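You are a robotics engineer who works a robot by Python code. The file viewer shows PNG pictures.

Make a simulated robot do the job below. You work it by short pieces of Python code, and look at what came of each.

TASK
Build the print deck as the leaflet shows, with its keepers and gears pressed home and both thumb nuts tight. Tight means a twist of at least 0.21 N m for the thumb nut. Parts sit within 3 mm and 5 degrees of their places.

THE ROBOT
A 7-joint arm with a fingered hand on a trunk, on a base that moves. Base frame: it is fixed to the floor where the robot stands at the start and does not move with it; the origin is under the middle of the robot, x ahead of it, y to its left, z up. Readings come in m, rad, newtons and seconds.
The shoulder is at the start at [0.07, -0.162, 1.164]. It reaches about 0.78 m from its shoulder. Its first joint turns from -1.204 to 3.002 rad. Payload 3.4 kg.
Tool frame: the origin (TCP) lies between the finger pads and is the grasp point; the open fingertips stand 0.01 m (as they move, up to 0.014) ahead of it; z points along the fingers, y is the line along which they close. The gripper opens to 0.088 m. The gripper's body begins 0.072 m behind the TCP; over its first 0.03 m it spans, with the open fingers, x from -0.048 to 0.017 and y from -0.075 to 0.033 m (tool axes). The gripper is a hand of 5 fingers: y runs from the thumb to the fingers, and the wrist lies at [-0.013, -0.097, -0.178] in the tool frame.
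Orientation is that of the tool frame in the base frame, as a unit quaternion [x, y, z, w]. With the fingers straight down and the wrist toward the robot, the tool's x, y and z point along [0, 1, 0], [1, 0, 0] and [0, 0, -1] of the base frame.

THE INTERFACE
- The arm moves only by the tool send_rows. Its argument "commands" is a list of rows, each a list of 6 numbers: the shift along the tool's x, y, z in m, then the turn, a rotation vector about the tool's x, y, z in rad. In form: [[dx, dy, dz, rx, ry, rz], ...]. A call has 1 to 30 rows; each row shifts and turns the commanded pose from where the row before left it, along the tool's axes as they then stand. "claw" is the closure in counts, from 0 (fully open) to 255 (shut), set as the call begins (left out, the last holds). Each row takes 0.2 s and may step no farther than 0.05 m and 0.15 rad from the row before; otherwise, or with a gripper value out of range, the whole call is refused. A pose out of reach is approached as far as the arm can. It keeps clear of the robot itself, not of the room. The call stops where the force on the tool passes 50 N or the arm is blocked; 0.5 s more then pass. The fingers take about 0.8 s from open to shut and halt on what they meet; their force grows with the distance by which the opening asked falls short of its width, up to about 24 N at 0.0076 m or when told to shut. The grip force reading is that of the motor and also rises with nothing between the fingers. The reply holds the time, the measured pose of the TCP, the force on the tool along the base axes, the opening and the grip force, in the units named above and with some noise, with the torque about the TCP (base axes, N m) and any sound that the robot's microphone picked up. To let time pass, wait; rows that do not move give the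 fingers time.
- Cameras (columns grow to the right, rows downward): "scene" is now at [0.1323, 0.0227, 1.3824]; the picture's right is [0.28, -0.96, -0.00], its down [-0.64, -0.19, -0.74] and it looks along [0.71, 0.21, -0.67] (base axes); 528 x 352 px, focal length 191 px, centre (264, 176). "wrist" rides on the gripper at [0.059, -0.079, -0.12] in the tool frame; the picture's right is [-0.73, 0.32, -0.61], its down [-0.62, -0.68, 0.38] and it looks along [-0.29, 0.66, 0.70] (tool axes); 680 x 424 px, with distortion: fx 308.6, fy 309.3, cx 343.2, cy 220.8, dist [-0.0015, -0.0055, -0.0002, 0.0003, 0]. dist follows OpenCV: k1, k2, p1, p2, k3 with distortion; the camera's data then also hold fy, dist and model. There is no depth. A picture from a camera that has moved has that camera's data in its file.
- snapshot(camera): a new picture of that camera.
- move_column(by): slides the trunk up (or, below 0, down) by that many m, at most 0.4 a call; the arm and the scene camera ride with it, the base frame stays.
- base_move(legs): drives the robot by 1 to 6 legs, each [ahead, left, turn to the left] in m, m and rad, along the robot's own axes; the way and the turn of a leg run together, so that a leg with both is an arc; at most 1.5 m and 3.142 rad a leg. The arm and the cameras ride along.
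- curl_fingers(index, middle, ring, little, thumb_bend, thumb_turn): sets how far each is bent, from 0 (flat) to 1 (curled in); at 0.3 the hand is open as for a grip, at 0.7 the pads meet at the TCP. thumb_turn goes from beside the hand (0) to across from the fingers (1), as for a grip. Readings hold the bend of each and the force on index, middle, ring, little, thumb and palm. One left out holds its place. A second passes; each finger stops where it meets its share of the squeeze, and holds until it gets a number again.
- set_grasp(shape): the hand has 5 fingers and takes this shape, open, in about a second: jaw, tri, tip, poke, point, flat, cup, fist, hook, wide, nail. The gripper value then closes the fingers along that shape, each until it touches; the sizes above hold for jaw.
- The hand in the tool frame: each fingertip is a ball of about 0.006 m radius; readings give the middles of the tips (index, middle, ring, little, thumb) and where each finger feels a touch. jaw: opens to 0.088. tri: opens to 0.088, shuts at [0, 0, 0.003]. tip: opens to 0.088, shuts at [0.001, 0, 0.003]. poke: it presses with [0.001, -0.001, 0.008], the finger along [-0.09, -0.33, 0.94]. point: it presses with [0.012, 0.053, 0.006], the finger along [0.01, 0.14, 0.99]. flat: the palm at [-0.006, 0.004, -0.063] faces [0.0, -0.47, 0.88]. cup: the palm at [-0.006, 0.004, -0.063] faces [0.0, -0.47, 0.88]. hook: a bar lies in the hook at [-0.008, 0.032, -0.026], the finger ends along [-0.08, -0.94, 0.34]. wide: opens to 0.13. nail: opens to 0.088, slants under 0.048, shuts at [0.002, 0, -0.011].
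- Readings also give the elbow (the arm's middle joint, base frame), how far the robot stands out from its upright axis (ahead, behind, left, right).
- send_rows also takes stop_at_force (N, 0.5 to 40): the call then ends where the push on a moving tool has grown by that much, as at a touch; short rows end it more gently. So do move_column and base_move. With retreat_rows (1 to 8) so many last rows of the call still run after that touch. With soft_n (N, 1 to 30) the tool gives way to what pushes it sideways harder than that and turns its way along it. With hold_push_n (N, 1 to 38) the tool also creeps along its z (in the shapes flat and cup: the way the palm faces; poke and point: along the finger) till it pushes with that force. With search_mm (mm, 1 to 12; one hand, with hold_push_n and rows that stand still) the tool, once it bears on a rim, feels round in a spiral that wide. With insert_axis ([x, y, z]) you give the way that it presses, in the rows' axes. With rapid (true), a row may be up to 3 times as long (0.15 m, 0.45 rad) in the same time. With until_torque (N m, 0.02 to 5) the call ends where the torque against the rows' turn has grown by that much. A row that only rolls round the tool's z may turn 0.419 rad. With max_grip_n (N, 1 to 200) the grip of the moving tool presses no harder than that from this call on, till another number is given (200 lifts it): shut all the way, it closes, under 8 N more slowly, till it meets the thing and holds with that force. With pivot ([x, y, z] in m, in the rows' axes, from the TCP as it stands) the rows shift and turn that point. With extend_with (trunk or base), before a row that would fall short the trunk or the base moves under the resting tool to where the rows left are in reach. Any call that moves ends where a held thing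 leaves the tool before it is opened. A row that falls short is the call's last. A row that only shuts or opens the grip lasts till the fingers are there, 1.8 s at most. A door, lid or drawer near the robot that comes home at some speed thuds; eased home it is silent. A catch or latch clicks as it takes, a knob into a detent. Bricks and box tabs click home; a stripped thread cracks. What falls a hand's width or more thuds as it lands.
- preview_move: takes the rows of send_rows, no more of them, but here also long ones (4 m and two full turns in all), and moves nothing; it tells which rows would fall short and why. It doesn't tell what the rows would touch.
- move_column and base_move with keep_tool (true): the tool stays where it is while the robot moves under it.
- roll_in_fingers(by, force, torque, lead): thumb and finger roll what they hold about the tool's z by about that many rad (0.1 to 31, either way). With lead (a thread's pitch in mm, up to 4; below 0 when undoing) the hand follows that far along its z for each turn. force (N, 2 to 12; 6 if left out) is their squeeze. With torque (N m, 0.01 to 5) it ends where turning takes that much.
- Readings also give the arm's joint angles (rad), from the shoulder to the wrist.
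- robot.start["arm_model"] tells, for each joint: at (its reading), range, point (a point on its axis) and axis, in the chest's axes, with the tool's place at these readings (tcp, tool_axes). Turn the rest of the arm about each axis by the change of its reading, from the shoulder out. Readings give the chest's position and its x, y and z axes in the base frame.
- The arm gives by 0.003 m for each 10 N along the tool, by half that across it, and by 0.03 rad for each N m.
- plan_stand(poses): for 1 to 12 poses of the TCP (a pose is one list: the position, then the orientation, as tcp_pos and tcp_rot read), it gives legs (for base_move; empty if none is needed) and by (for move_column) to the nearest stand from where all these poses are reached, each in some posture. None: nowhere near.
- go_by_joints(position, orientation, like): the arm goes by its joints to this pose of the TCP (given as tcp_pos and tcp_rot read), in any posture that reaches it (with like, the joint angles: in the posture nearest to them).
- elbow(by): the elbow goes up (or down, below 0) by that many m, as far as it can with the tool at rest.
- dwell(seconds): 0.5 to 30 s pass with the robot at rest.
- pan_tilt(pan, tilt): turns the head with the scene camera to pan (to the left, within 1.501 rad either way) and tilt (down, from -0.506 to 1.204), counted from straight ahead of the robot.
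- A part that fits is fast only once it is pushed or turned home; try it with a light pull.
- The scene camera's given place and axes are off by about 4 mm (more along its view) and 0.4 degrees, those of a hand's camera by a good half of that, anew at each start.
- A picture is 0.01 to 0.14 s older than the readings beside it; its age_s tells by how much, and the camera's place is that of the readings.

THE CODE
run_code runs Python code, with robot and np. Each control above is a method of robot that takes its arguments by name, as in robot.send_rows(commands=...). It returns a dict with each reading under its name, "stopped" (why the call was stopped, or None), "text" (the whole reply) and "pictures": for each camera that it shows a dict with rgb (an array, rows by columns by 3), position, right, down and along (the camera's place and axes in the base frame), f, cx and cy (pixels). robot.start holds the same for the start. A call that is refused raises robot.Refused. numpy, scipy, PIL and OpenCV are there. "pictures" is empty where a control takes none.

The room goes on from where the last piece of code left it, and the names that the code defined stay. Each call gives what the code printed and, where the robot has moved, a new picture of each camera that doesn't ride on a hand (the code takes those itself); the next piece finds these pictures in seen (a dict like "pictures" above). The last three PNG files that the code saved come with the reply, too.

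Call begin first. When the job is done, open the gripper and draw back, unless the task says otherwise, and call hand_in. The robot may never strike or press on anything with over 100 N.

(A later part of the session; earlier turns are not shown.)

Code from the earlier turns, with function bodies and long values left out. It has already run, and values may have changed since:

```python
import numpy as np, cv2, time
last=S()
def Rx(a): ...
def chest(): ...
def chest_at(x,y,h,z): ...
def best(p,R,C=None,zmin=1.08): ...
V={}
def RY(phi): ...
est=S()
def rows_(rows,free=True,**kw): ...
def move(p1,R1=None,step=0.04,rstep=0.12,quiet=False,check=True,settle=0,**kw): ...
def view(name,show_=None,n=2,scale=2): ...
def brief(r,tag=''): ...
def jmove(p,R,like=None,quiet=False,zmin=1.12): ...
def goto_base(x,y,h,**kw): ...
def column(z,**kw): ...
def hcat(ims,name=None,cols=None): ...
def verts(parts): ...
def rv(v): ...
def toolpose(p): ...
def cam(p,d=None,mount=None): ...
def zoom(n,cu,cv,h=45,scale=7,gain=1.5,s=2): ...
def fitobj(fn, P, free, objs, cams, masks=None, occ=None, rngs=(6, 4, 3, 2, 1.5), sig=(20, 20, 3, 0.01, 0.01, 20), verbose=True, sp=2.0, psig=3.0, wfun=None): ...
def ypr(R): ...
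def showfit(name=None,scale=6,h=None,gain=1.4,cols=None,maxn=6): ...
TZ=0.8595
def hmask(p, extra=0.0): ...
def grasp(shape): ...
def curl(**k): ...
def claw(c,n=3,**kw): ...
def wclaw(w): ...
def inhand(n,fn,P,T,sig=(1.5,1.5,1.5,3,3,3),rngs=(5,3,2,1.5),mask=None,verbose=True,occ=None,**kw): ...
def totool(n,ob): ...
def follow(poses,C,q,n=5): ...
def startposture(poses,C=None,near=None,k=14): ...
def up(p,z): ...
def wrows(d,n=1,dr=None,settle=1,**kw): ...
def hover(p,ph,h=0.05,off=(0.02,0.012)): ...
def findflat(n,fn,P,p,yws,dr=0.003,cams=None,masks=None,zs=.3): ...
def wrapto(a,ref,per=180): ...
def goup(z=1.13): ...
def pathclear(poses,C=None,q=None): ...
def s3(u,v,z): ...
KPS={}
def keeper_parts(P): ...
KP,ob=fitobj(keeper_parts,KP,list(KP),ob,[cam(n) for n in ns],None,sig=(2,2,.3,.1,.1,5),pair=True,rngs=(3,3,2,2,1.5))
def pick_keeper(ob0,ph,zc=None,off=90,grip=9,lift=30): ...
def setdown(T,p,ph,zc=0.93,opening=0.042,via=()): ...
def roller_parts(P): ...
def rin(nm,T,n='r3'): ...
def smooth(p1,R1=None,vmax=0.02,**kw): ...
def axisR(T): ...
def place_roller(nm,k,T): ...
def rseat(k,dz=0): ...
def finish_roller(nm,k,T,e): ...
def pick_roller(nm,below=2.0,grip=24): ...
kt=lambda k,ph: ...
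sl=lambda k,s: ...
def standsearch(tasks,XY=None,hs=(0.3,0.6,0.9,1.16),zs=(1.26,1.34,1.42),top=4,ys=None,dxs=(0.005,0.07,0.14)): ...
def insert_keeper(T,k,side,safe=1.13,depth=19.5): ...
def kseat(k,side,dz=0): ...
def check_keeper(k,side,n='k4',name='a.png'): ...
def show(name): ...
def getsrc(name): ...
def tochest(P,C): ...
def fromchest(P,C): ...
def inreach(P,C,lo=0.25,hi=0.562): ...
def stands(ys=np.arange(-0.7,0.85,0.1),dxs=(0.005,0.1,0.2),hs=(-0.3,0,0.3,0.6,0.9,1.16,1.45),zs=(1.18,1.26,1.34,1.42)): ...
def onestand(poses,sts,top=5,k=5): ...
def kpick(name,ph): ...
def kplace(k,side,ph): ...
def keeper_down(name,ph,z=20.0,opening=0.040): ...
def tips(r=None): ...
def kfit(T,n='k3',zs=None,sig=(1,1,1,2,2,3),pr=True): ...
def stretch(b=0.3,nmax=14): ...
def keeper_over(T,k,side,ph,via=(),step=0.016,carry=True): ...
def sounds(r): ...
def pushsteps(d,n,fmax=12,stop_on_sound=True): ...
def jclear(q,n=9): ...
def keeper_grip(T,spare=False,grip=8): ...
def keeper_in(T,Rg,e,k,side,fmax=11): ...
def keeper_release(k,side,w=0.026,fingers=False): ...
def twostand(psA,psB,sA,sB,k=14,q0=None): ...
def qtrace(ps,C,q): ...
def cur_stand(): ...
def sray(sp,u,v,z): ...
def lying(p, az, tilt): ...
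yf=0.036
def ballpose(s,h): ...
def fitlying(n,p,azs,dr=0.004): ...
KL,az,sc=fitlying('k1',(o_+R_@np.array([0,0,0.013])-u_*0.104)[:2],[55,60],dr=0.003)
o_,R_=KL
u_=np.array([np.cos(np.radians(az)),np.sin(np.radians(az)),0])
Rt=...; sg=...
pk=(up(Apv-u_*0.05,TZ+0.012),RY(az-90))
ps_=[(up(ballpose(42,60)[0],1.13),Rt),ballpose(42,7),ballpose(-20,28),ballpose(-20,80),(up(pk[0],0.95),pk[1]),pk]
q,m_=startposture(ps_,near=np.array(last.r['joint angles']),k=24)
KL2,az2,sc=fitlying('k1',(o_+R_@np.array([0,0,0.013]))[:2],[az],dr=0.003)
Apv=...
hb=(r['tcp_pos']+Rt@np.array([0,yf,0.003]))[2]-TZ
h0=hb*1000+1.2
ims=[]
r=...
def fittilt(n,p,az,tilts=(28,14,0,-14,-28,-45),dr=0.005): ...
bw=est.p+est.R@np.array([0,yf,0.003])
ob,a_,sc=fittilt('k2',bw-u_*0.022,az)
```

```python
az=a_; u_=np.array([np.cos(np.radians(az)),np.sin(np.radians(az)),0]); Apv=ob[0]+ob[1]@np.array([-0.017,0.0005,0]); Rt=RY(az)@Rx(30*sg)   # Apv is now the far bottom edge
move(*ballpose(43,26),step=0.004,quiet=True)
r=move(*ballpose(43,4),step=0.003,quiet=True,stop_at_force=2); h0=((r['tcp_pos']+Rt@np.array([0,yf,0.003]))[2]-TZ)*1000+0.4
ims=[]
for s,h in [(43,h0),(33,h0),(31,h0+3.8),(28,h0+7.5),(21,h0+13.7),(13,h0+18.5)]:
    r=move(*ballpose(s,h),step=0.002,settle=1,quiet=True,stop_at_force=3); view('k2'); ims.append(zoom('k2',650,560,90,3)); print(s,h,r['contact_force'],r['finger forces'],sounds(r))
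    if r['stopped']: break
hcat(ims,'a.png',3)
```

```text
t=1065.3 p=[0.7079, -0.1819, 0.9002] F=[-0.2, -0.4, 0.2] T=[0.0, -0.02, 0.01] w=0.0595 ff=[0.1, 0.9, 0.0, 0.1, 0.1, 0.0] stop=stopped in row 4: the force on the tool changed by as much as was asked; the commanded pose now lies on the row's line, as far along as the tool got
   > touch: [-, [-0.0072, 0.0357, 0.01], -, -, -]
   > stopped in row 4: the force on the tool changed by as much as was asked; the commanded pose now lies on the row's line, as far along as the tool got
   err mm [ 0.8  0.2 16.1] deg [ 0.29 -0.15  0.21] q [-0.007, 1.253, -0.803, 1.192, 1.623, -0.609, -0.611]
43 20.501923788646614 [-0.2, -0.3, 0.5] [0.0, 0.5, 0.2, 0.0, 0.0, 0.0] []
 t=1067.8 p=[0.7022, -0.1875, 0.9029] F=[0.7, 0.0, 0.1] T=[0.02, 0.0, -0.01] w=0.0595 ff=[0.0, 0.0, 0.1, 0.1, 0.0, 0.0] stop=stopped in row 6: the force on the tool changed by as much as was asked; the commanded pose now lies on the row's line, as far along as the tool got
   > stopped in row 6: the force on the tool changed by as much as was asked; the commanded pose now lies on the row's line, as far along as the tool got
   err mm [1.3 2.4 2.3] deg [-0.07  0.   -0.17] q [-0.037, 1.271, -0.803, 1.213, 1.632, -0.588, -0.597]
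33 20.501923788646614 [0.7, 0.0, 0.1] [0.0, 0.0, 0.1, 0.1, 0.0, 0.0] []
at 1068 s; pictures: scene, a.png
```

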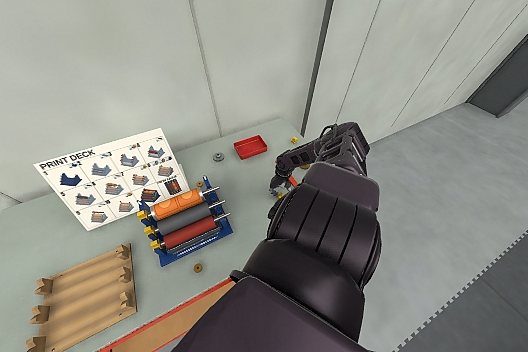

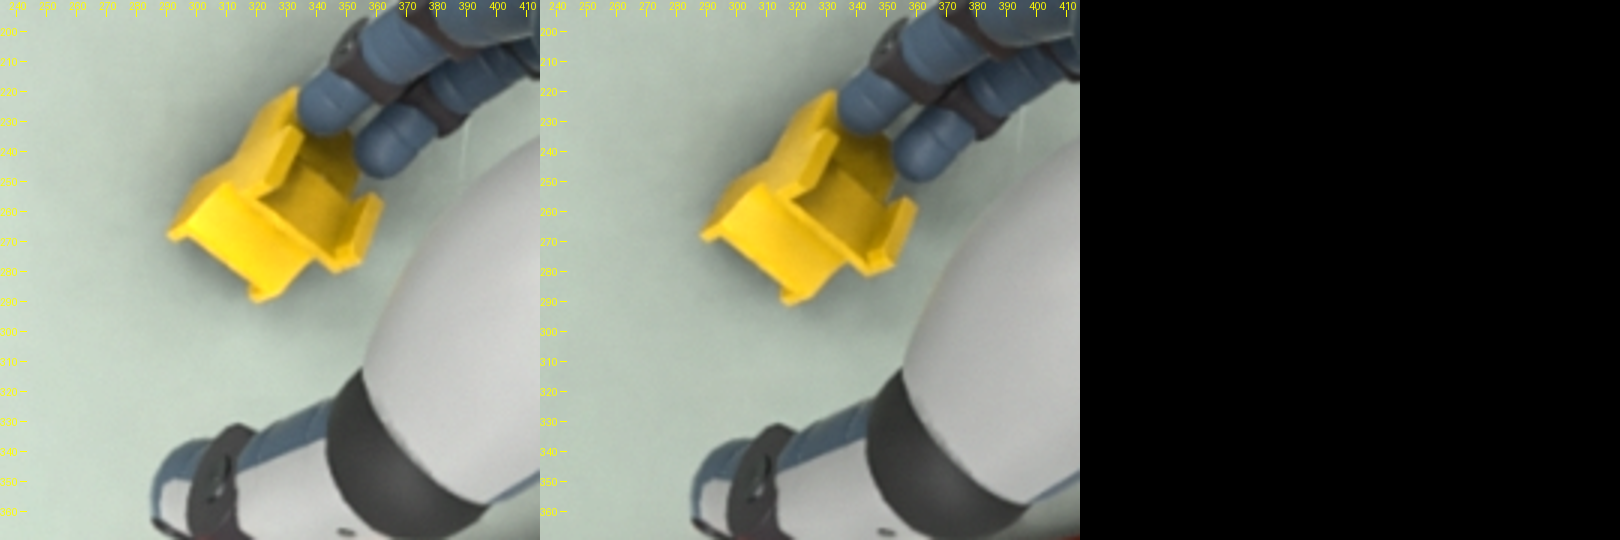

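```python
move(est.p+[0,0,0.035],step=0.01,settle=1,quiet=True); view('k1')
KL,az,sc=fittilt('k1',Apv+u_*0.012,az,tilts=(28,),dr=0.004); showfit('b.png')
u_=np.array([np.cos(np.radians(az)),np.sin(np.radians(az)),0])
def rollR(az,al):
    y=np.array([np.cos(np.radians(az-90)),np.sin(np.radians(az-90)),0]); u=np.array([np.cos(np.radians(az)),np.sin(np.radians(az)),0])
    x=np.cos(np.radians(al))*u-np.sin(np.radians(al))*np.array([0,0,1.]); return np.c_[x,y,np.cross(x,y)]
Rg0=rollR(az,48); gp=KL[0]+KL[1]@np.array([0.005,0,0.0103])-Rg0[:,2]*0.003; print(gp,Rg0.round(2))
p2=up(gp+np.array([0,0.04,0]),TZ+0.033)
ps_=[(up(gp,1.13),RY(az-90)),(gp-Rg0[:,2]*0.06,Rg0),(gp,Rg0),(up(gp,TZ+0.033),Rg0),(p2,rollR(az,0)),(p2,rollR(az,-45)),(up(p2,TZ+0.02),rollR(az,-45))]
print(follow([(est.p,est.R),(up(gp,0.97),RY(az-90))]+ps_[1:],chest(),last.r['joint angles']))
for r_ in onestand(ps_,stands(ys=np.arange(-0.3,0.4,0.05),dxs=(0.003,0.08,0.16),hs=(0,0.3,0.6,0.9),zs=(1.18,1.26,1.34,1.42)),top=6): print('   ',r_)
```

```text
pose [ 0.7003 -0.1871  0.8808] az 50.5 dip 28.7 score 0.72 balls in keeper axes [[46.3, -7.1, 8.2], [46.7, 7.2, 8.7]]
[ 0.709  -0.1766  0.8823] [[ 0.43  0.77 -0.47]
 [ 0.52 -0.64 -0.57]
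 [-0.74  0.   -0.67]]
(np.float64(0.029999999999999805), array([-0.5238,  0.3716,  0.4052,  1.2775, -1.3019,  0.0375,  2.9281]))
    (0.1, (0.139, 0.35, 0.6, 1.18), [1.24, 1.91, -0.93, 1.02, 1.23, -1.32, 0.4])
    (0.04, (0.217, 0.3, 0, 1.26), [2.29, 1.35, -2.28, 1.63, 1.18, -1.19, 1.03])
    (0.03, (0.22, 0.15, 0.3, 1.42), [0.14, 1.65, -0.63, 2.06, 0.68, -1.16, 1.81])
    (0.03, (0.219, 0.2, 0.6, 1.42), [0.61, 2.05, -1.56, 1.97, 0.58, -0.66, 2.07])
    (0.03, (0.219, 0.2, 0.3, 1.34), [1.47, 1.77, -1.6, 2.03, 0.89, -1.27, 1.39])
    (0.03, (0.218, 0.25, 0.3, 1.34), [2.0, 1.86, -1.99, 1.89, 0.89, -1.29, 1.12])
at 1069 s; pictures: scene, b.png
```

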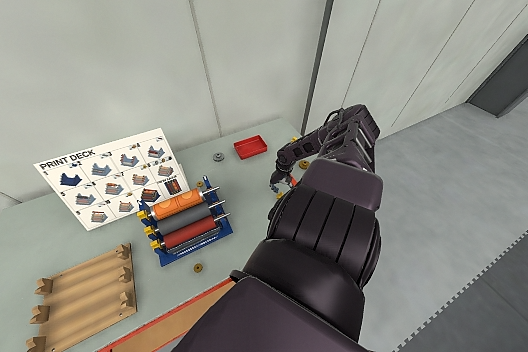

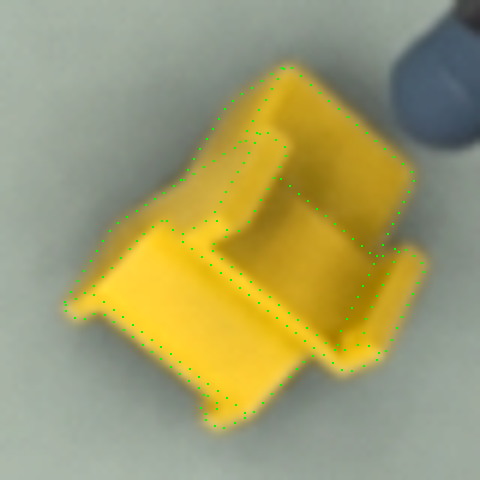

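```python
sts=stands(ys=np.arange(-0.5,0.6,0.1),dxs=(0.003,0.08,0.16),hs=(-0.3,0,0.3,0.6,0.9,1.2),zs=(1.1,1.18,1.26,1.34,1.42))
Rg0=rollR(az,45); gp=KL[0]+KL[1]@np.array([0.005,0,0.0103])-Rg0[:,2]*0.003
pre=[]
for s in sts:
    C_=chest_at(*s)
    if inreach((gp,Rg0),C_):
        q,m_=best(gp,Rg0,C_,zmin=1.05)
        if m_>0.1: pre.append((round(float(m_),2),s,q.round(2)))
pre.sort(key=lambda a:-a[0]); print(len(pre))
for a in pre[:8]: print(a)
res=[]
for m0,s,q0 in pre[:14]:
    for daz in (-30,0,30,60):
        p2=up(gp+np.array([0,0.04,0]),TZ+0.033)
        ps_=[(gp,Rg0),(up(gp,TZ+0.033),Rg0),(p2,rollR(az+daz/2,0)),(p2,rollR(az+daz,-45)),(up(p2,TZ+0.02),rollR(az+daz,-45))]
        q,m_=startposture(ps_,chest_at(*s),k=4)
        if q is not None and m_>0.05: res.append((m_,s,daz,q.round(2)))
res.sort(key=lambda a:-a[0])
for a in res[:8]: print(a)
```

```text
140
(0.83, (0.219, 0.2, 1.2, 1.34), array([-0.19,  1.37, -1.72,  1.18,  1.17, -0.59,  2.07]))
(0.76, (0.142, 0.2, 1.2, 1.18), array([-0.33,  1.8 , -1.63,  1.34,  1.56, -0.47,  1.59]))
(0.75, (0.14, 0.3, 0.9, 1.18), array([-0.33,  1.77, -1.24,  1.12,  1.4 , -0.66,  1.32]))
(0.73, (0.217, 0.3, 0.9, 1.26), array([-0.42,  1.64, -1.26,  1.29,  1.01, -0.66,  1.83]))
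(0.7, (0.219, 0.2, 1.2, 1.18), array([-0.32,  1.86, -1.73,  1.69,  0.96, -0.47,  2.25]))
(0.7, (0.214, 0.4, 0.6, 1.18), array([-0.43,  1.79, -0.91,  1.18,  1.08, -0.72,  1.33]))
(0.69, (0.214, 0.4, 0.9, 1.1), array([-0.37,  1.87, -1.8 ,  1.18,  1.87, -0.13,  1.11]))
(0.68, (0.217, 0.3, 0.9, 1.18), array([-0.04,  1.88, -1.61,  1.5 ,  1.01, -0.66,  1.77]))
(0.31, (0.14, 0.3, 0.9, 1.18), -30, array([-0.84,  1.83, -0.97,  1.12,  1.6 , -0.51,  1.34]))
(0.26, (0.062, 0.2, 1.2, 1.1), -30, array([ 0.08,  1.85, -1.8 ,  0.97, -1.21,  0.72, -2.22]))
(0.17, (0.214, 0.4, 0.6, 1.18), 0, array([ 1.5 ,  1.78, -2.21,  1.18,  0.73, -1.04,  1.  ]))
(0.13, (0.142, 0.2, 1.2, 1.18), -30, array([-0.76,  1.81, -1.35,  1.34,  1.71, -0.35,  1.57]))
(0.1, (0.219, 0.2, 1.2, 1.34), -30, array([-0.88,  0.53,  0.77,  1.18,  0.08, -1.28,  1.  ]))
(0.1, (0.14, 0.3, 0.9, 1.18), 0, array([-0.84,  1.83, -0.97,  1.12,  1.6 , -0.51,  1.34]))
(0.1, (0.214, 0.4, 0.6, 1.18), -30, array([-0.43,  1.79, -0.91,  1.18, -2.06,  0.72, -1.81]))
(0.07, (0.217, 0.3, 0.9, 1.26), 0, array([-0.78,  0.67,  0.95,  1.29,  0.01, -1.32,  0.63]))
at 1069 s; pictures: none, as the robot has not moved
```

```python
res=[]
for s in [(0.14,0.3,0.9,1.18),(0.14,0.3,0.9,1.26),(0.217,0.3,0.9,1.26),(0.217,0.3,0.9,1.18),(0.214,0.4,0.6,1.18),(0.14,0.35,0.6,1.22),(0.142,0.2,1.2,1.22),(0.18,0.25,0.9,1.3)]:
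    for daz in (-30,-50):
      for dp in ([0,0.04],[-0.04,0.08],[0.04,0.08]):
        p2=up(gp+np.r_[dp,0],TZ+0.033)
        ps_=[(gp-Rg0[:,2]*0.05,Rg0),(gp,Rg0),(up(gp,TZ+0.033),Rg0),(up(gp+np.r_[dp,0]/2,TZ+0.033),rollR(az+daz/2,0)),(p2,rollR(az+daz,-45)),(up(p2,TZ+0.02),rollR(az+daz,-45))]
        q,m_=startposture(ps_,chest_at(*s),k=6)
        if q is not None and m_>0.15: res.append((m_,s,daz,dp,q.round(2),ps_))
res.sort(key=lambda a:-a[0])
for a in res[:6]: print(a[:5]); print('    ',pathclear(a[5],chest_at(*a[1]),a[4])[1]); print(qtrace(a[5],chest_at(*a[1]),a[4])[[3,5]])
```

```text
(0.56, (0.14, 0.3, 0.9, 1.18), -30, [0.04, 0.08], array([-0.55,  1.9 , -1.08,  1.17, -1.57,  0.66, -1.9 ]))
     {'frame': (0.057, 'fore'), 'leaf': (0.255, 'cam'), 'rollers': (0.036, 'cam'), 'table': (0.03, 'hand'), 'wall': (0.485, 'hand')}
[[-0.1   1.93 -1.64  1.3  -1.11  0.02 -1.72]
 [-0.31  1.81 -1.59  1.52 -0.51 -0.81 -1.57]]
(0.54, (0.214, 0.4, 0.6, 1.18), -30, [0, 0.04], array([-0.18,  1.84, -0.96,  1.26,  1.08, -0.88,  1.22]))
     {'frame': (0.057, 'fore'), 'leaf': (0.255, 'cam'), 'rollers': (0.036, 'cam'), 'table': (0.03, 'hand'), 'wall': (0.485, 'hand')}
[[ 0.1   1.92 -1.57  1.27  1.67 -0.07  1.4 ]
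 [ 0.14  1.79 -1.92  1.37  2.24  0.8   1.59]]
(0.52, (0.14, 0.3, 0.9, 1.18), -30, [0, 0.04], array([-0.55,  1.9 , -1.08,  1.17, -1.57,  0.66, -1.9 ]))
     {'frame': (0.057, 'fore'), 'leaf': (0.255, 'cam'), 'rollers': (0.036, 'cam'), 'table': (0.03, 'hand'), 'wall': (0.485, 'hand')}
[[ 0.08  1.93 -1.82  1.31 -1.14 -0.01 -1.76]
 [ 0.05  1.77 -2.05  1.48 -0.64 -0.89 -1.47]]
(0.47, (0.14, 0.3, 0.9, 1.18), -50, [0, 0.04], array([-0.55,  1.9 , -1.08,  1.17, -1.57,  0.66, -1.9 ]))
     {'frame': (0.057, 'fore'), 'leaf': (0.255, 'cam'), 'rollers': (0.036, 'cam'), 'table': (0.03, 'hand'), 'wall': (0.485, 'hand')}
[[-0.1   1.92 -1.68  1.29 -0.97  0.09 -1.72]
 [-0.67  1.84 -1.36  1.61 -0.15 -0.76 -1.51]]
(0.36, (0.214, 0.4, 0.6, 1.18), -50, [0, 0.04], array([-0.63,  1.96, -0.82,  1.26, -1.88,  0.67, -1.8 ]))
     {'frame': (0.058, 'fore'), 'leaf': (0.255, 'cam'), 'rollers': (0.036, 'cam'), 'table': (0.03, 'hand'), 'wall': (0.485, 'hand')}
[[-0.21  1.93 -1.38  1.27 -1.36  0.11 -1.58]
 [-0.77  1.89 -1.17  1.56 -0.34 -0.79 -1.56]]
(0.32, (0.214, 0.4, 0.6, 1.18), -30, [0.04, 0.08], array([-0.18,  1.84, -0.96,  1.26,  1.08, -0.88,  1.22]))
     {'frame': (0.057, 'fore'), 'leaf': (0.255, 'cam'), 'rollers': (0.036, 'cam'), 'table': (0.03, 'hand'), 'wall': (0.485, 'hand')}
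[[ 0.02  1.92 -1.44  1.29  1.47 -0.13  1.61]
 [ 1.77  2.24 -2.24  1.46  0.27 -0.3   2.43]]
at 1069 s; pictures: none, as the robot has not moved
```

```python
move(up(est.p,1.0),quiet=True); move(up(est.p,1.15),RY(az),quiet=True)
goto_base(0.20,0.39,0.6); goto_base(0.213,0.4,0.6); column(1.18,keep_tool=True)
daz=-30; dp=[0,0.04]; p2=up(gp+np.r_[dp,0],TZ+0.033); pre_=(gp-Rg0[:,2]*0.05,Rg0)
ps_=[(up(pre_[0],1.10),Rg0),pre_,(gp,Rg0),(up(gp,TZ+0.033),Rg0),(up(gp+np.r_[dp,0]/2,TZ+0.033),rollR(az+daz/2,0)),(p2,rollR(az+daz,-45)),(up(p2,TZ+0.02),rollR(az+daz,-45))]
q,m_=startposture(ps_,near=np.array(last.r['joint angles']),k=24); print(q,m_,last.r['joint angles'],jclear(q)); print(pathclear(ps_,chest(),q)[:2]); print(qtrace(ps_,chest(),q))
```

```text
base [0.2048, 0.389, 0.597] [0.6805, 0.0997, 1.1504] None
base [0.2152, 0.4011, 0.593] [0.6884, 0.112, 1.1502] None
column [0.214, 0.3992, 1.1801] [0.6882, 0.1121, 1.1501] None
[ 0.118   2.2013 -1.0279  1.3553  1.3559 -0.9817  0.7967] 0.36 [0.75, 2.421, -1.011, 1.737, 2.683, -1.03, -1.018] {'frame': (0.138, 'cam'), 'leaf': (0.324, 'cam'), 'rollers': (0.138, 'cam'), 'table': (0.261, 'cam'), 'wall': (0.481, 'hand')}
(0.24, {'frame': (0.055, 'fore'), 'leaf': (0.251, 'cam'), 'rollers': (0.034, 'cam'), 'table': (0.03, 'hand'), 'wall': (0.481, 'hand')})
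[[ 0.12  2.2  -1.03  1.36  1.36 -0.98  0.8 ]
 [-0.02  1.81 -1.02  1.26  1.02 -0.94  1.18]
 [-0.05  1.74 -1.12  1.18  0.99 -0.82  1.25]
 [-0.05  1.77 -1.13  1.21  1.01 -0.81  1.25]
 [ 0.13  1.93 -1.57  1.27  1.57 -0.09  1.47]
 [ 0.28  1.85 -1.98  1.41  2.2   0.74  1.53]
 [ 0.28  1.81 -1.99  1.38  2.22  0.76  1.53]]
at 1080 s; pictures: scene
```

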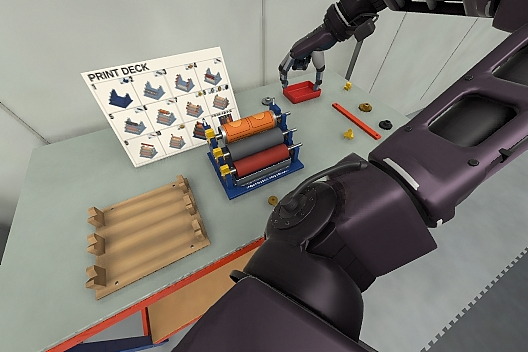

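```python
claw(wclaw(0.042),3)
jmove(up(gp,1.10),Rg0,like=q,quiet=True)
move(gp+[0,0,0.035],Rg0,settle=1,quiet=True); view('k1')
KL,az_,sc=fittilt('k1',KL[0]+KL[1]@np.array([0,0,0.013]),az,tilts=(28,),dr=0.003); assert sc>0.6
Rg0=rollR(az_,45); gp=KL[0]+KL[1]@np.array([0.005,0,0.0103])-Rg0[:,2]*0.003
move(gp+[0,0,0.003],Rg0,step=0.006,settle=1,quiet=True,stop_at_force=2.5)
for i in range(4):
    view('k2'); T=inhand('k2',keeper_parts,KP,totool('k2',KL),sig=(1.5,1.5,1.5,.5,.5,1),mask=hmask('k2',fingers=False),verbose=False)
    d=(T[0]+T[1]@np.array([0.005,0,0.0103]))*1000-[0,0,3]; print(' pre',d.round(2),round(fitobj.score,2),[(T[1].T@(np.array(t)-T[0])*1000).round(1).tolist() for t in np.array(last.r['fingertips'])[[0,1,4]]])
    if fitobj.score<0.55 or np.abs(d).max()<0.6 or i==3: break
    wrows(est.R@d*0.8,settle=2)
showfit('b.png'); show(V['k2'],'a.png',2)
```

```text
pose [ 0.6988 -0.187   0.8802] az 49.9 dip 30.3 score 0.73 balls in keeper axes [[34.2, 28.9, 1.1], [38.2, 29.4, -14.2]]
 pre [0.83 1.05 2.11] 0.74 [[5.0, 25.6, 17.8], [9.0, 26.2, 2.5], [7.2, -28.6, 10.6]]
 pre [0.08 0.1  0.52] 0.73 [[3.3, 26.5, 18.1], [7.3, 27.1, 2.8], [5.5, -27.7, 11.0]]
at 1089 s; pictures: scene, b.png, a.png
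```

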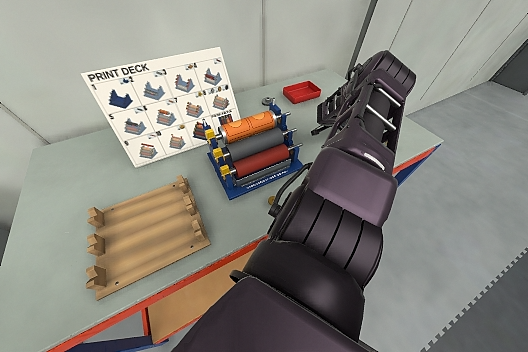

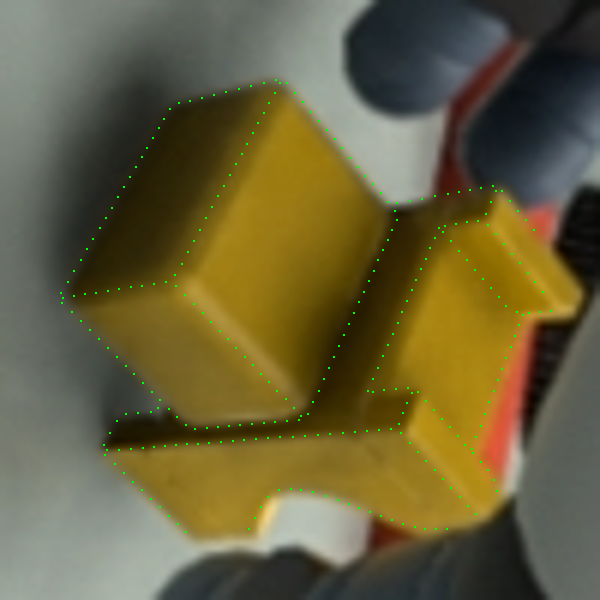

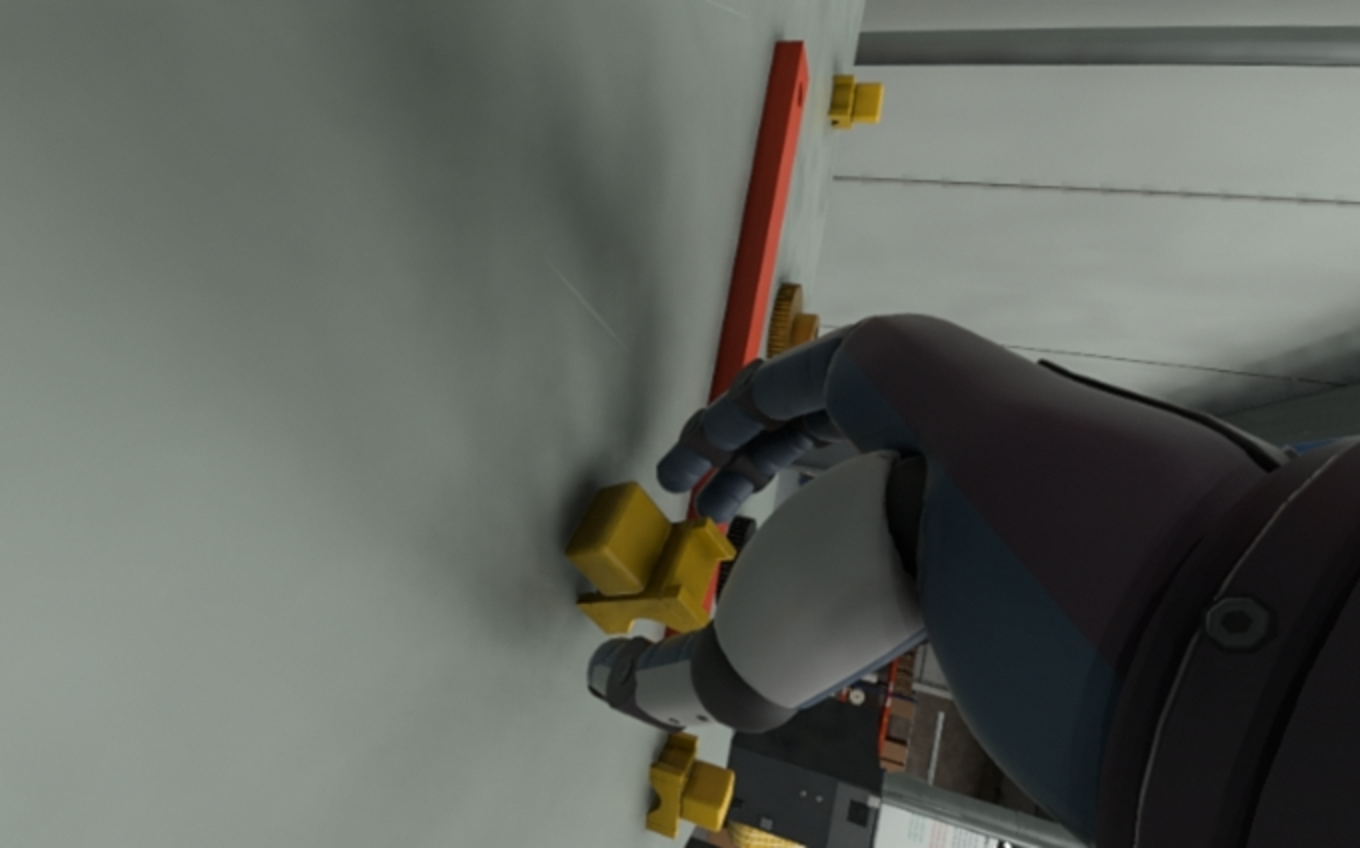

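```python
wrows(est.R@(T[1]@np.array([0.9,0,-0.2])),settle=2)
r=claw(255,6,max_grip_n=4); print(r['gripper_width'],r['finger forces'],tips())
if r['finger forces'][4]<2: r=claw(255,6); print(r['gripper_width'],r['finger forces'],tips())
def balls(T): return [(T[1].T@(np.array(t)-T[0])*1000).round(1).tolist() for t in np.array(last.r['fingertips'])[[0,1,4]]]
T=kfit(T,sig=(1.5,1.5,1.5,3,3,3)); print(balls(T))
r=wrows([0,0,9],n=4); T=kfit(T,sig=(1.5,1.5,1.5,3,3,3)); print(balls(T)); showfit('b.png'); zoom('k3',650,560,90,4).save('a.png')
```

```text
0.0183 [2.2, 2.3, 0.0, 0.1, 4.5, 0.1] [[7.2, 14.4, 3.5], [-6.7, 15.0, 2.2], [-0.4, -18.0, 2.4]]
 in hand [-8.   0.4 13.1] [179.45  71.54 179.36] score 0.67 w 0.0183 [2.2, 2.3, 0.0, 0.1, 4.5, 0.1]
[[4.3, 14.0, 17.5], [10.0, 14.6, 4.7], [7.7, -18.4, 10.6]]
 in hand [-8.2  0.9 14. ] [179.15  71.68 178.91] score 0.7 w 0.0185 [2.2, 2.3, 0.0, 0.0, 4.4, 0.1]
[[5.2, 13.5, 17.8], [10.8, 14.0, 5.0], [8.4, -18.9, 11.1]]
at 1093 s; pictures: scene, b.png, a.png
```

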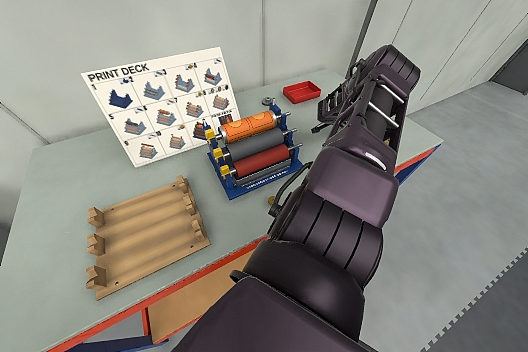

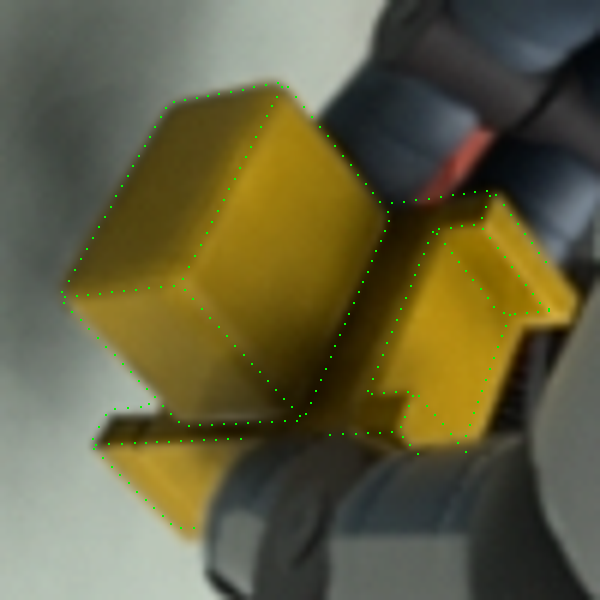

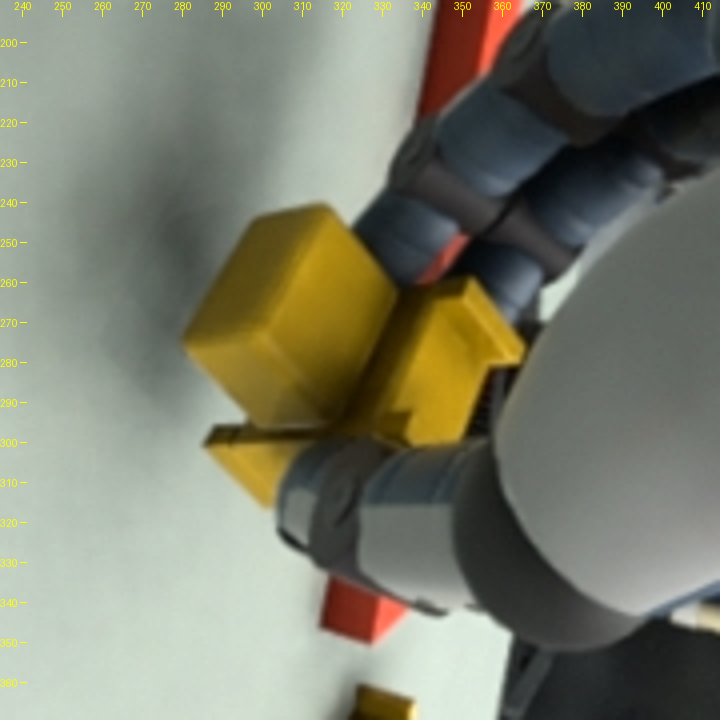

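```python
zz=TZ+0.037; g0=up(est.p,zz); dp=np.array([0,0.04,0])
move(g0,Rg0,step=0.005,quiet=True)
move(g0+dp/2,rollR(az_+daz/2,0),step=0.01,rstep=0.06,quiet=True); print(last.r['joint angles'],last.r['finger forces'])
move(g0+dp,rollR(az_+daz,-45),step=0.01,rstep=0.06,settle=1,quiet=True); print(last.r['joint angles'],last.r['finger forces'])
T=kfit(T,sig=(1.5,1.5,1.5,3,3,3)); hw=(est.p+est.R@T[0],est.R@T[1]); low=(verts(keeper_parts(KP))@hw[1].T+hw[0])[:,2].min()-TZ
print('tilt from upright',np.degrees(np.arccos(hw[1][2,2])),'lowest',low)
r=wrows([0,0,-(low*1000+1)],n=8,settle=0,stop_at_force=1.5); brief(r); view('k3','a.png')
```

```text
[0.349, 1.944, -1.656, 1.288, 1.487, -0.185, 1.459] [2.2, 2.1, 0.1, 0.0, 4.0, 0.0]
[1.728, 2.353, -2.149, 1.44, 0.604, -0.211, 2.039] [1.9, 2.4, 0.0, 0.0, 4.3, 0.1]
 in hand [-8.6 -0.2 12.2] [179.77  74.43 178.16] score 0.64 w 0.0162 [1.9, 2.4, 0.0, 0.0, 4.3, 0.1]
tilt from upright 29.425429732980703 lowest 0.013332706314134968
 t=1102.7 p=[0.707, -0.1361, 0.8836] F=[0.3, -0.6, 0.4] T=[-0.03, -0.01, 0.0] w=0.018 ff=[2.3, 2.1, 0.1, 0.0, 4.2, 0.0] stop=None
   > touch: [[0.0066, 0.011, 0.0041], [-0.0072, 0.0111, 0.0031], -, -, [0.0007, -0.0125, 0.0026]]
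at 1103 s; pictures: scene, a.png
```

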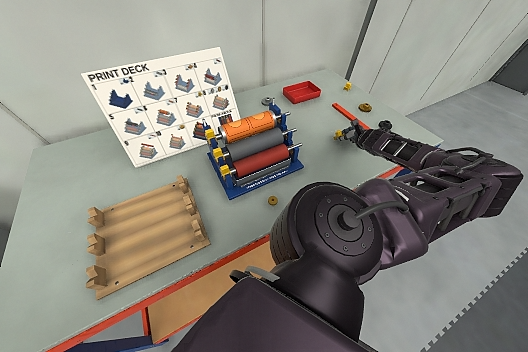

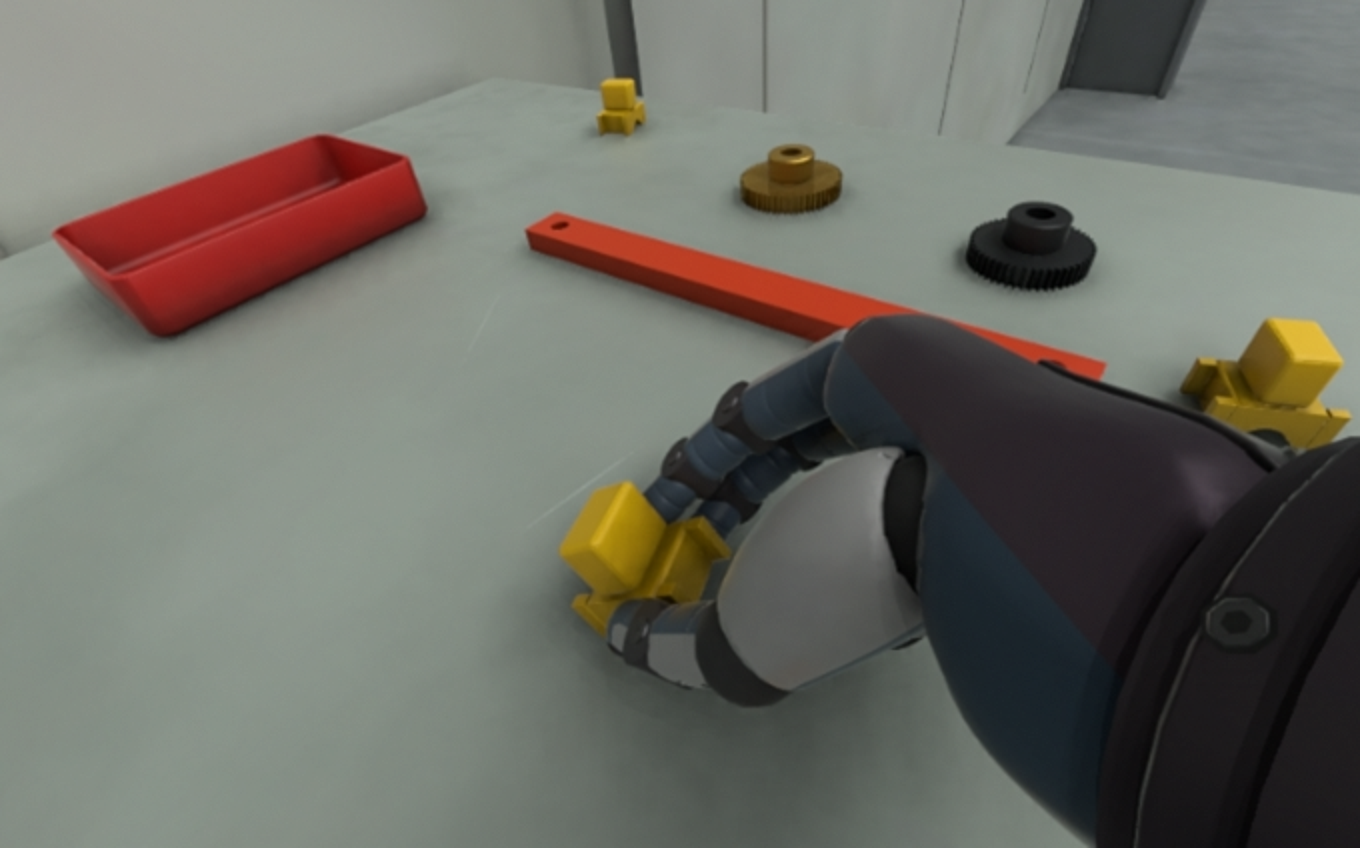

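```python
V['G4']=V['k3']
r=wrows([0,0,-1.5],n=2,settle=0,stop_at_force=1.5); print(r['stopped'],r['contact_force'])
hw=(est.p+est.R@T[0],est.R@T[1])
r=claw(wclaw(0.046),5); print(r['gripper_width'],sounds(r))
wrows([0,0,45],n=5); view('k1','a.png')
ob,sc=findflat('k1',keeper_parts,KP,hw[0],[az_+daz,az_+daz+8,az_+daz-8]); showfit('b.png')
```

```text
stopped in row 2: the force on the tool changed by as much as was asked; the commanded pose now lies on the row's line, as far along as the tool got [-1.2, -0.3, 1.6]
0.0483 []
 found [ 0.708  -0.1348  0.8595] yaw 18.2 score 0.88
at 1108 s; pictures: scene, a.png, b.png
```

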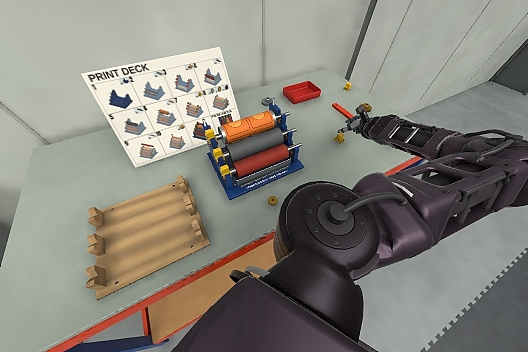

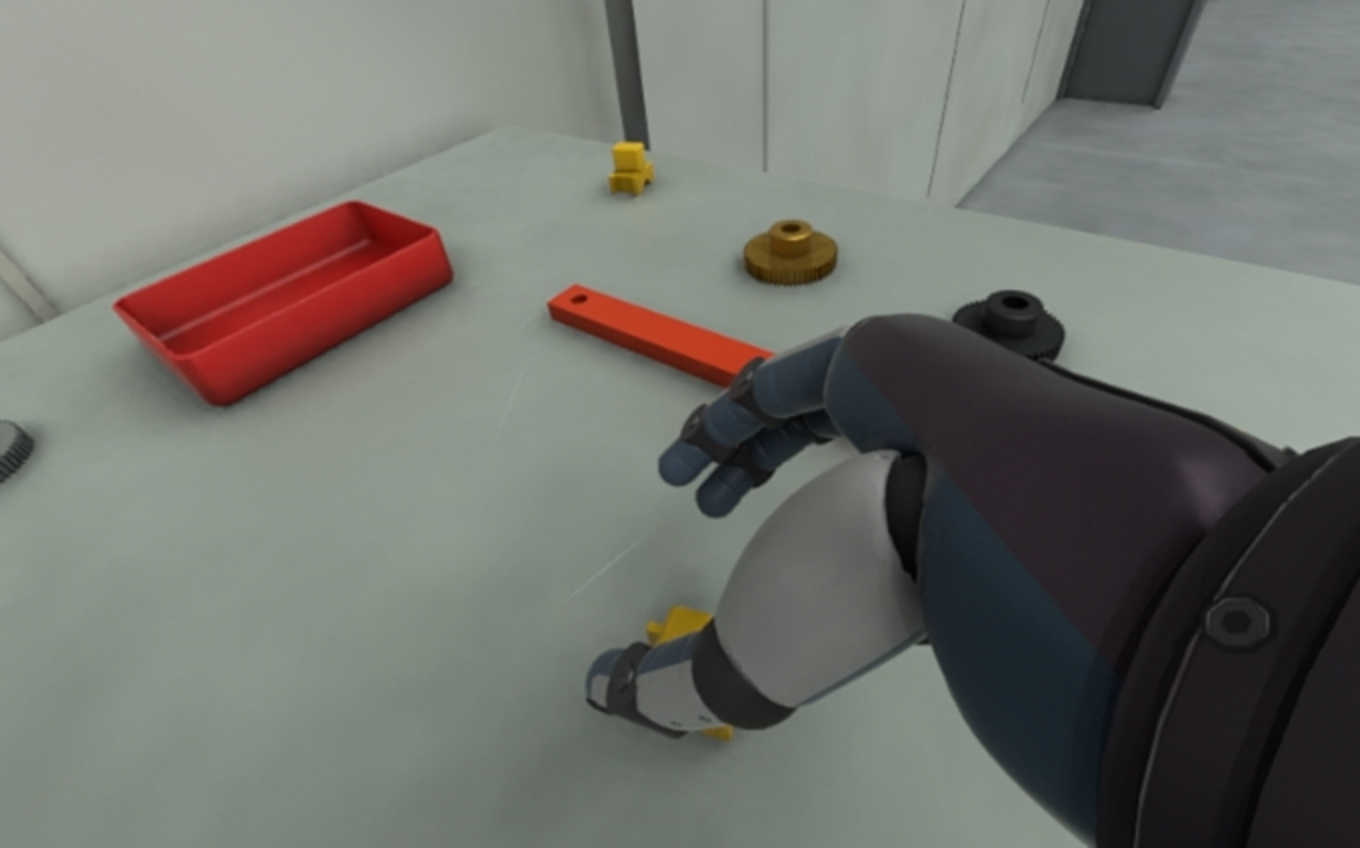

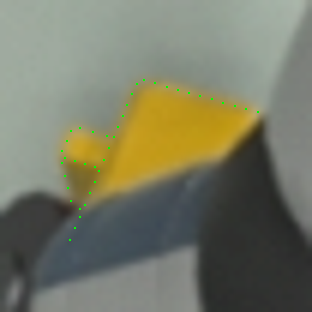

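```python
KPS['k2']=ob; V['G5']=V['k1']
move(up(est.p,1.0),quiet=True)
def kpick2(name,ph):
    o,R=KPS[name]; ph=wrapto(ypr(R)[2]+90,ph); return (up(o+RY(ph)@np.array([0.008,0,0]),TZ+0.0114),RY(ph)),ph
A,php=kpick2('k2',-70); B=(kseat(2,-1,18)+RY(-88.3)@np.array([0.008,0,0]),RY(-88.3)); zc=1.04
ps_=[A,(up(A[0],zc),A[1]),(up(B[0],zc),B[1]),B]
for r_ in onestand(ps_,stands(ys=np.arange(0.1,0.6,0.05),dxs=(0.003,0.06,0.12),hs=(0,0.3,0.6,0.9),zs=(1.18,1.26,1.34,1.42)),top=8,k=8): print('   ',r_,qtrace(ps_,chest_at(*r_[1]),r_[2])[-1])
```

```text
(0.31, (0.217, 0.3, 0.9, 1.34), [0.11, 1.48, -1.92, 1.18, -2.52, 0.27, 0.04]) [-0.66  1.93 -0.54  1.8  -1.8   0.94 -0.23]
    (0.29, (0.214, 0.4, 0.6, 1.26), [0.1, 1.64, -1.42, 1.12, 1.23, -0.4, 2.02]) [-0.49  2.03 -0.41  1.78  1.38 -1.1   2.56]
    (0.23, (0.217, 0.3, 0.9, 1.26), [0.47, 1.78, -2.1, 1.45, -2.43, 0.36, -0.26]) [-0.4   2.17 -0.8   1.94 -1.63  0.87 -0.34]
    (0.19, (0.213, 0.45, 0.9, 1.18), [1.57, 2.15, -2.35, 0.76, -1.58, 0.61, -2.1]) [ 0.44  2.23 -1.44  1.74 -1.65  0.99 -0.94]
    (0.17, (0.16, 0.3, 0.9, 1.18), [0.55, 1.96, -1.88, 1.4, -1.82, 0.5, -1.07]) [-0.1   2.17 -0.78  1.74 -1.48  1.16 -0.71]
    (0.17, (0.157, 0.4, 0.6, 1.18), [-0.02, 1.74, -1.1, 1.02, -1.57, 0.57, -1.58]) [-0.59  2.33 -0.47  1.56 -1.29  0.94 -0.93]
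    (0.16, (0.159, 0.35, 0.9, 1.18), [0.82, 1.94, -2.13, 1.17, -1.59, 0.46, -1.42]) [ 0.11  2.12 -0.98  1.68 -1.56  1.17 -0.81]
    (0.15, (0.214, 0.4, 0.9, 1.18), [1.17, 2.12, -2.31, 1.15, 1.42, -0.48, 1.56]) [ 0.27  2.25 -1.28  1.85  1.51 -1.01  2.35]
at 1109 s; pictures: scene
```

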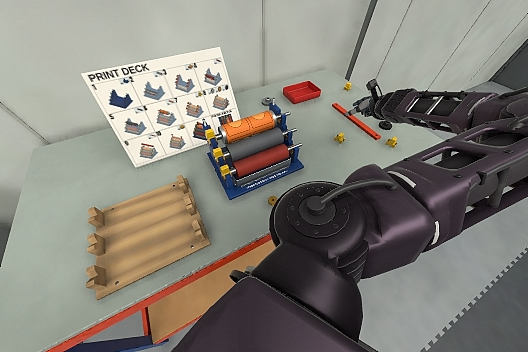

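```python
code='''
def pick_keeper3(name,ph,grip=9):
    ob0=KPS[name]; p,yw=ob0[0],ypr(ob0[1])[2]; H=hover(p,ph,h=0.06)
    if last.r['shape']!='jaw': grasp('jaw')
    claw(wclaw(0.044),2); move(*H,settle=1,quiet=True); view('k1')
    ob,sc=findflat('k1',keeper_parts,KP,p,[yw,yw+8,yw-8]); assert sc>0.7,'poor fit'
    KPS[name]=ob
    R=RY(wrapto(ypr(ob[1])[2]+90,ph)+3); g=ob[0]+R@np.array([0.008,0.001,0])
    move(up(g,TZ+0.045),R,step=0.02,quiet=True); move(up(g,TZ+0.021),R,step=0.012,settle=1,quiet=True)
    r=rows_([[0,0,0.003,0,0,0]]*5,stop_at_force=2.5); print(' touch z',r['tcp_pos'][2],bool(r['stopped']))
    assert r['stopped'] and r['tcp_pos'][2]<TZ+0.0135,'touched high'
    for i in range(2):
        view('k2'); T=inhand('k2',keeper_parts,KP,totool('k2',ob),sig=(2,2,.7,.3,.3,1),mask=hmask('k2',fingers=False),verbose=False)
        d=T[0]*1000-[-8.2,-1.0,0]; print(' pre',d.round(2),round(fitobj.score,2)); d[2]=0
        if fitobj.score<0.55 or np.abs(d).max()<0.8 or i==1: break
        wrows(est.R@d,settle=2)
    r=claw(255,4,max_grip_n=grip); print(' grip',r['gripper_width'],r['finger forces'])
    r=wrows([0,0,10],n=3); r=curl(little=0.25); print(' held',r['gripper_width'],r['finger forces'],r['bend'],(np.array(r['fingertips'])*1000).round(1).tolist())
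    T=kfit((np.array([-0.0085,-0.002,0.0114]),rv([0,0,np.radians(3)])@T[1]),sig=(1,1,.5,2,2,3)); zoom('k3',680,560,80,5).save('a.png'); return T
'''
open('h34.py','w').write(code); exec(code,globals())
goup(1.1); column(1.26); print(est.p)
H=hover(KPS['k2'][0],php,h=0.06)
ps2=[(up(H[0],1.12),H[1]),H]+ps_
q,m_=startposture(ps2,near=np.array([0.1,1.9,-1.3,1.3,1.23,-0.6,2.02]),k=24); print(q,m_,last.r['joint angles'],jclear(q)); print(pathclear(ps2,chest(),q)[:2]); print(qtrace(ps2,chest(),q))
```

```text
column [0.2145, 0.3973, 1.2604] [0.7074, -0.137, 1.1793] None
[ 0.7074 -0.137   1.1793]
[ 0.2685  2.3299 -1.3977  1.5627  1.7314 -0.5586  1.4515] 0.23 [0.651, 2.456, -1.674, 1.609, 1.15, 0.087, 2.21] {'frame': (0.243, 'cam'), 'leaf': (0.409, 'cam'), 'rollers': (0.246, 'cam'), 'table': (0.301, 'hand'), 'wall': (0.529, 'cam')}
(0.16, {'frame': (0.021, 'hand'), 'leaf': (0.195, 'cam'), 'rollers': (0.007, 'hand'), 'table': (0.051, 'hand'), 'wall': (0.438, 'cam')})
[[ 0.27  2.33 -1.4   1.56  1.73 -0.56  1.45]
 [ 0.14  1.85 -1.51  1.4   1.03 -0.39  2.26]
 [ 0.12  1.64 -1.42  1.13  1.19 -0.42  2.04]
 [ 0.16  2.1  -1.37  1.43  1.57 -0.5   1.66]
 [-0.26  2.13 -0.51  1.84  1.48 -1.18  2.46]
 [-0.47  1.99 -0.37  1.78  1.35 -1.16  2.56]]
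at 1111 s; pictures: scene
```

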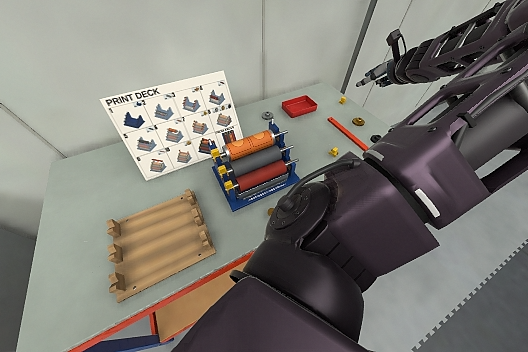

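```python
jmove(*ps2[0],like=q,quiet=True)
T=pick_keeper3('k2',php); showfit('b.png')
```

```text
found [ 0.7078 -0.1351  0.8595] yaw 19.28 score 0.84
 touch z 0.8695 True
 pre [-0.75 -0.11 10.05] 0.75
 grip 0.0162 [7.5, 1.0, 2.3, 0.0, 9.6, 0.0]
 held 0.0181 [4.0, 2.0, 2.8, 0.0, 8.8, 0.0] [0.6, 0.62, 0.64, 0.52, 0.61, 1.0] [[6.5, 16.0, 4.4], [-9.4, 14.3, 3.9], [-23.2, 12.6, 1.6], [-35.0, 26.1, -10.1], [-0.6, -16.6, 2.9]]
 in hand [-9.3 -1.6 11. ] [-176.62   -1.7     7.23] score 0.75 w 0.0181 [4.0, 2.0, 2.8, 0.0, 8.8, 0.0]
at 1125 s; pictures: scene, a.png, b.png
```

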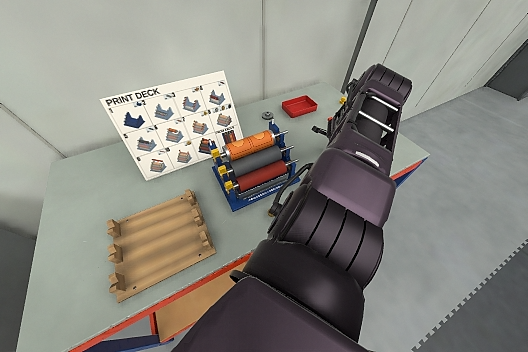

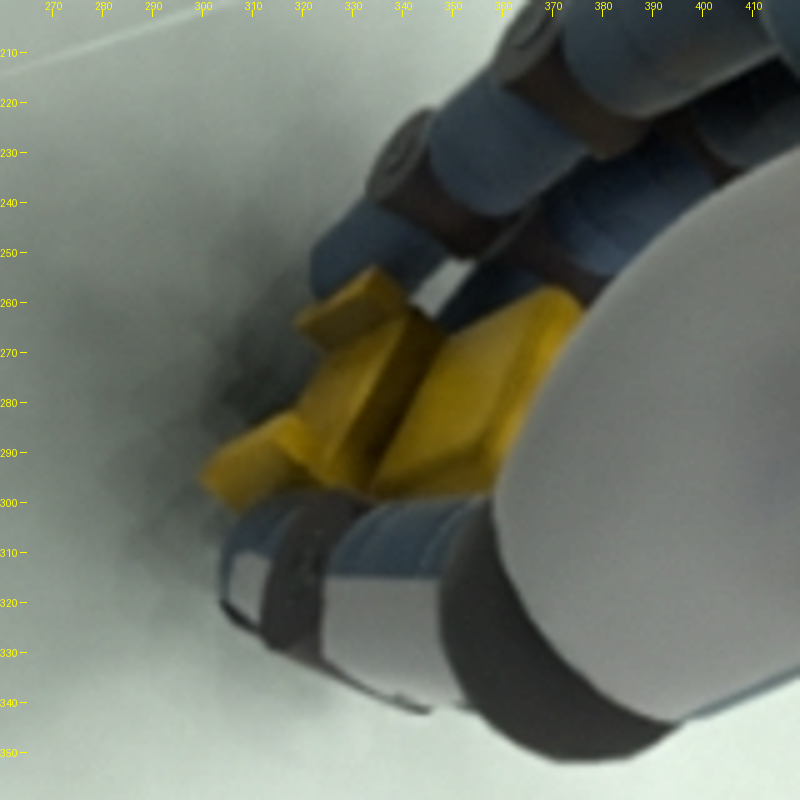

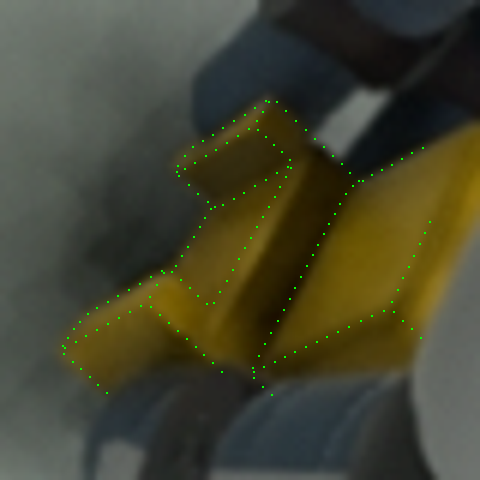

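```python
for i in range(5):
    r=curl(little=0.3)
    if r['bend'][3]<0.35: break
print(r['bend'],r['finger forces'])
def balls4(T): return [(T[1].T@(np.array(t)-T[0])*1000).round(1).tolist() for t in np.array(last.r['fingertips'])[[0,1,2,4]]]
T=kfit(T,sig=(1,1,.7,2,2,3)); print(balls4(T))
p0=est.p.copy()
move(p0+[0,0.08,0],step=0.016,quiet=True); T=kfit(T,sig=(1,1,.7,2,2,3)); print(balls4(T))
move(p0+[0,0.08,0.04],RY(-88),step=0.016,rstep=0.07,quiet=True); T=kfit(T,sig=(1,1,.7,2,2,3)); print(balls4(T)); showfit('b.png')
```

```text
[0.6, 0.62, 0.64, 0.42, 0.61, 1.0] [4.0, 2.0, 2.8, 0.1, 8.8, 0.0]
 in hand [-9.2 -1.9 10.8] [-176.47   -1.66    7.29] score 0.75 w 0.0181 [4.0, 2.0, 2.8, 0.1, 8.8, 0.0]
[[17.6, -15.3, 7.8], [1.6, -15.6, 7.9], [-12.3, -15.5, 9.8], [6.4, 16.2, 7.1]]
 in hand [-9.1 -1.9 10.3] [-176.72   -1.85    7.32] score 0.78 w 0.0181 [4.1, 1.9, 2.7, 0.0, 8.6, 0.1]
[[17.6, -15.4, 7.4], [1.6, -15.7, 7.4], [-12.4, -15.7, 9.3], [6.3, 16.1, 6.7]]
 in hand [-9.  -2.1 10.1] [-176.51   -2.      7.19] score 0.79 w 0.0181 [4.1, 1.7, 2.7, 0.0, 8.6, 0.0]
[[17.4, -15.6, 7.3], [1.4, -15.9, 7.3], [-12.5, -15.8, 9.1], [6.3, 15.9, 6.5]]
at 1133 s; pictures: scene, b.png
```

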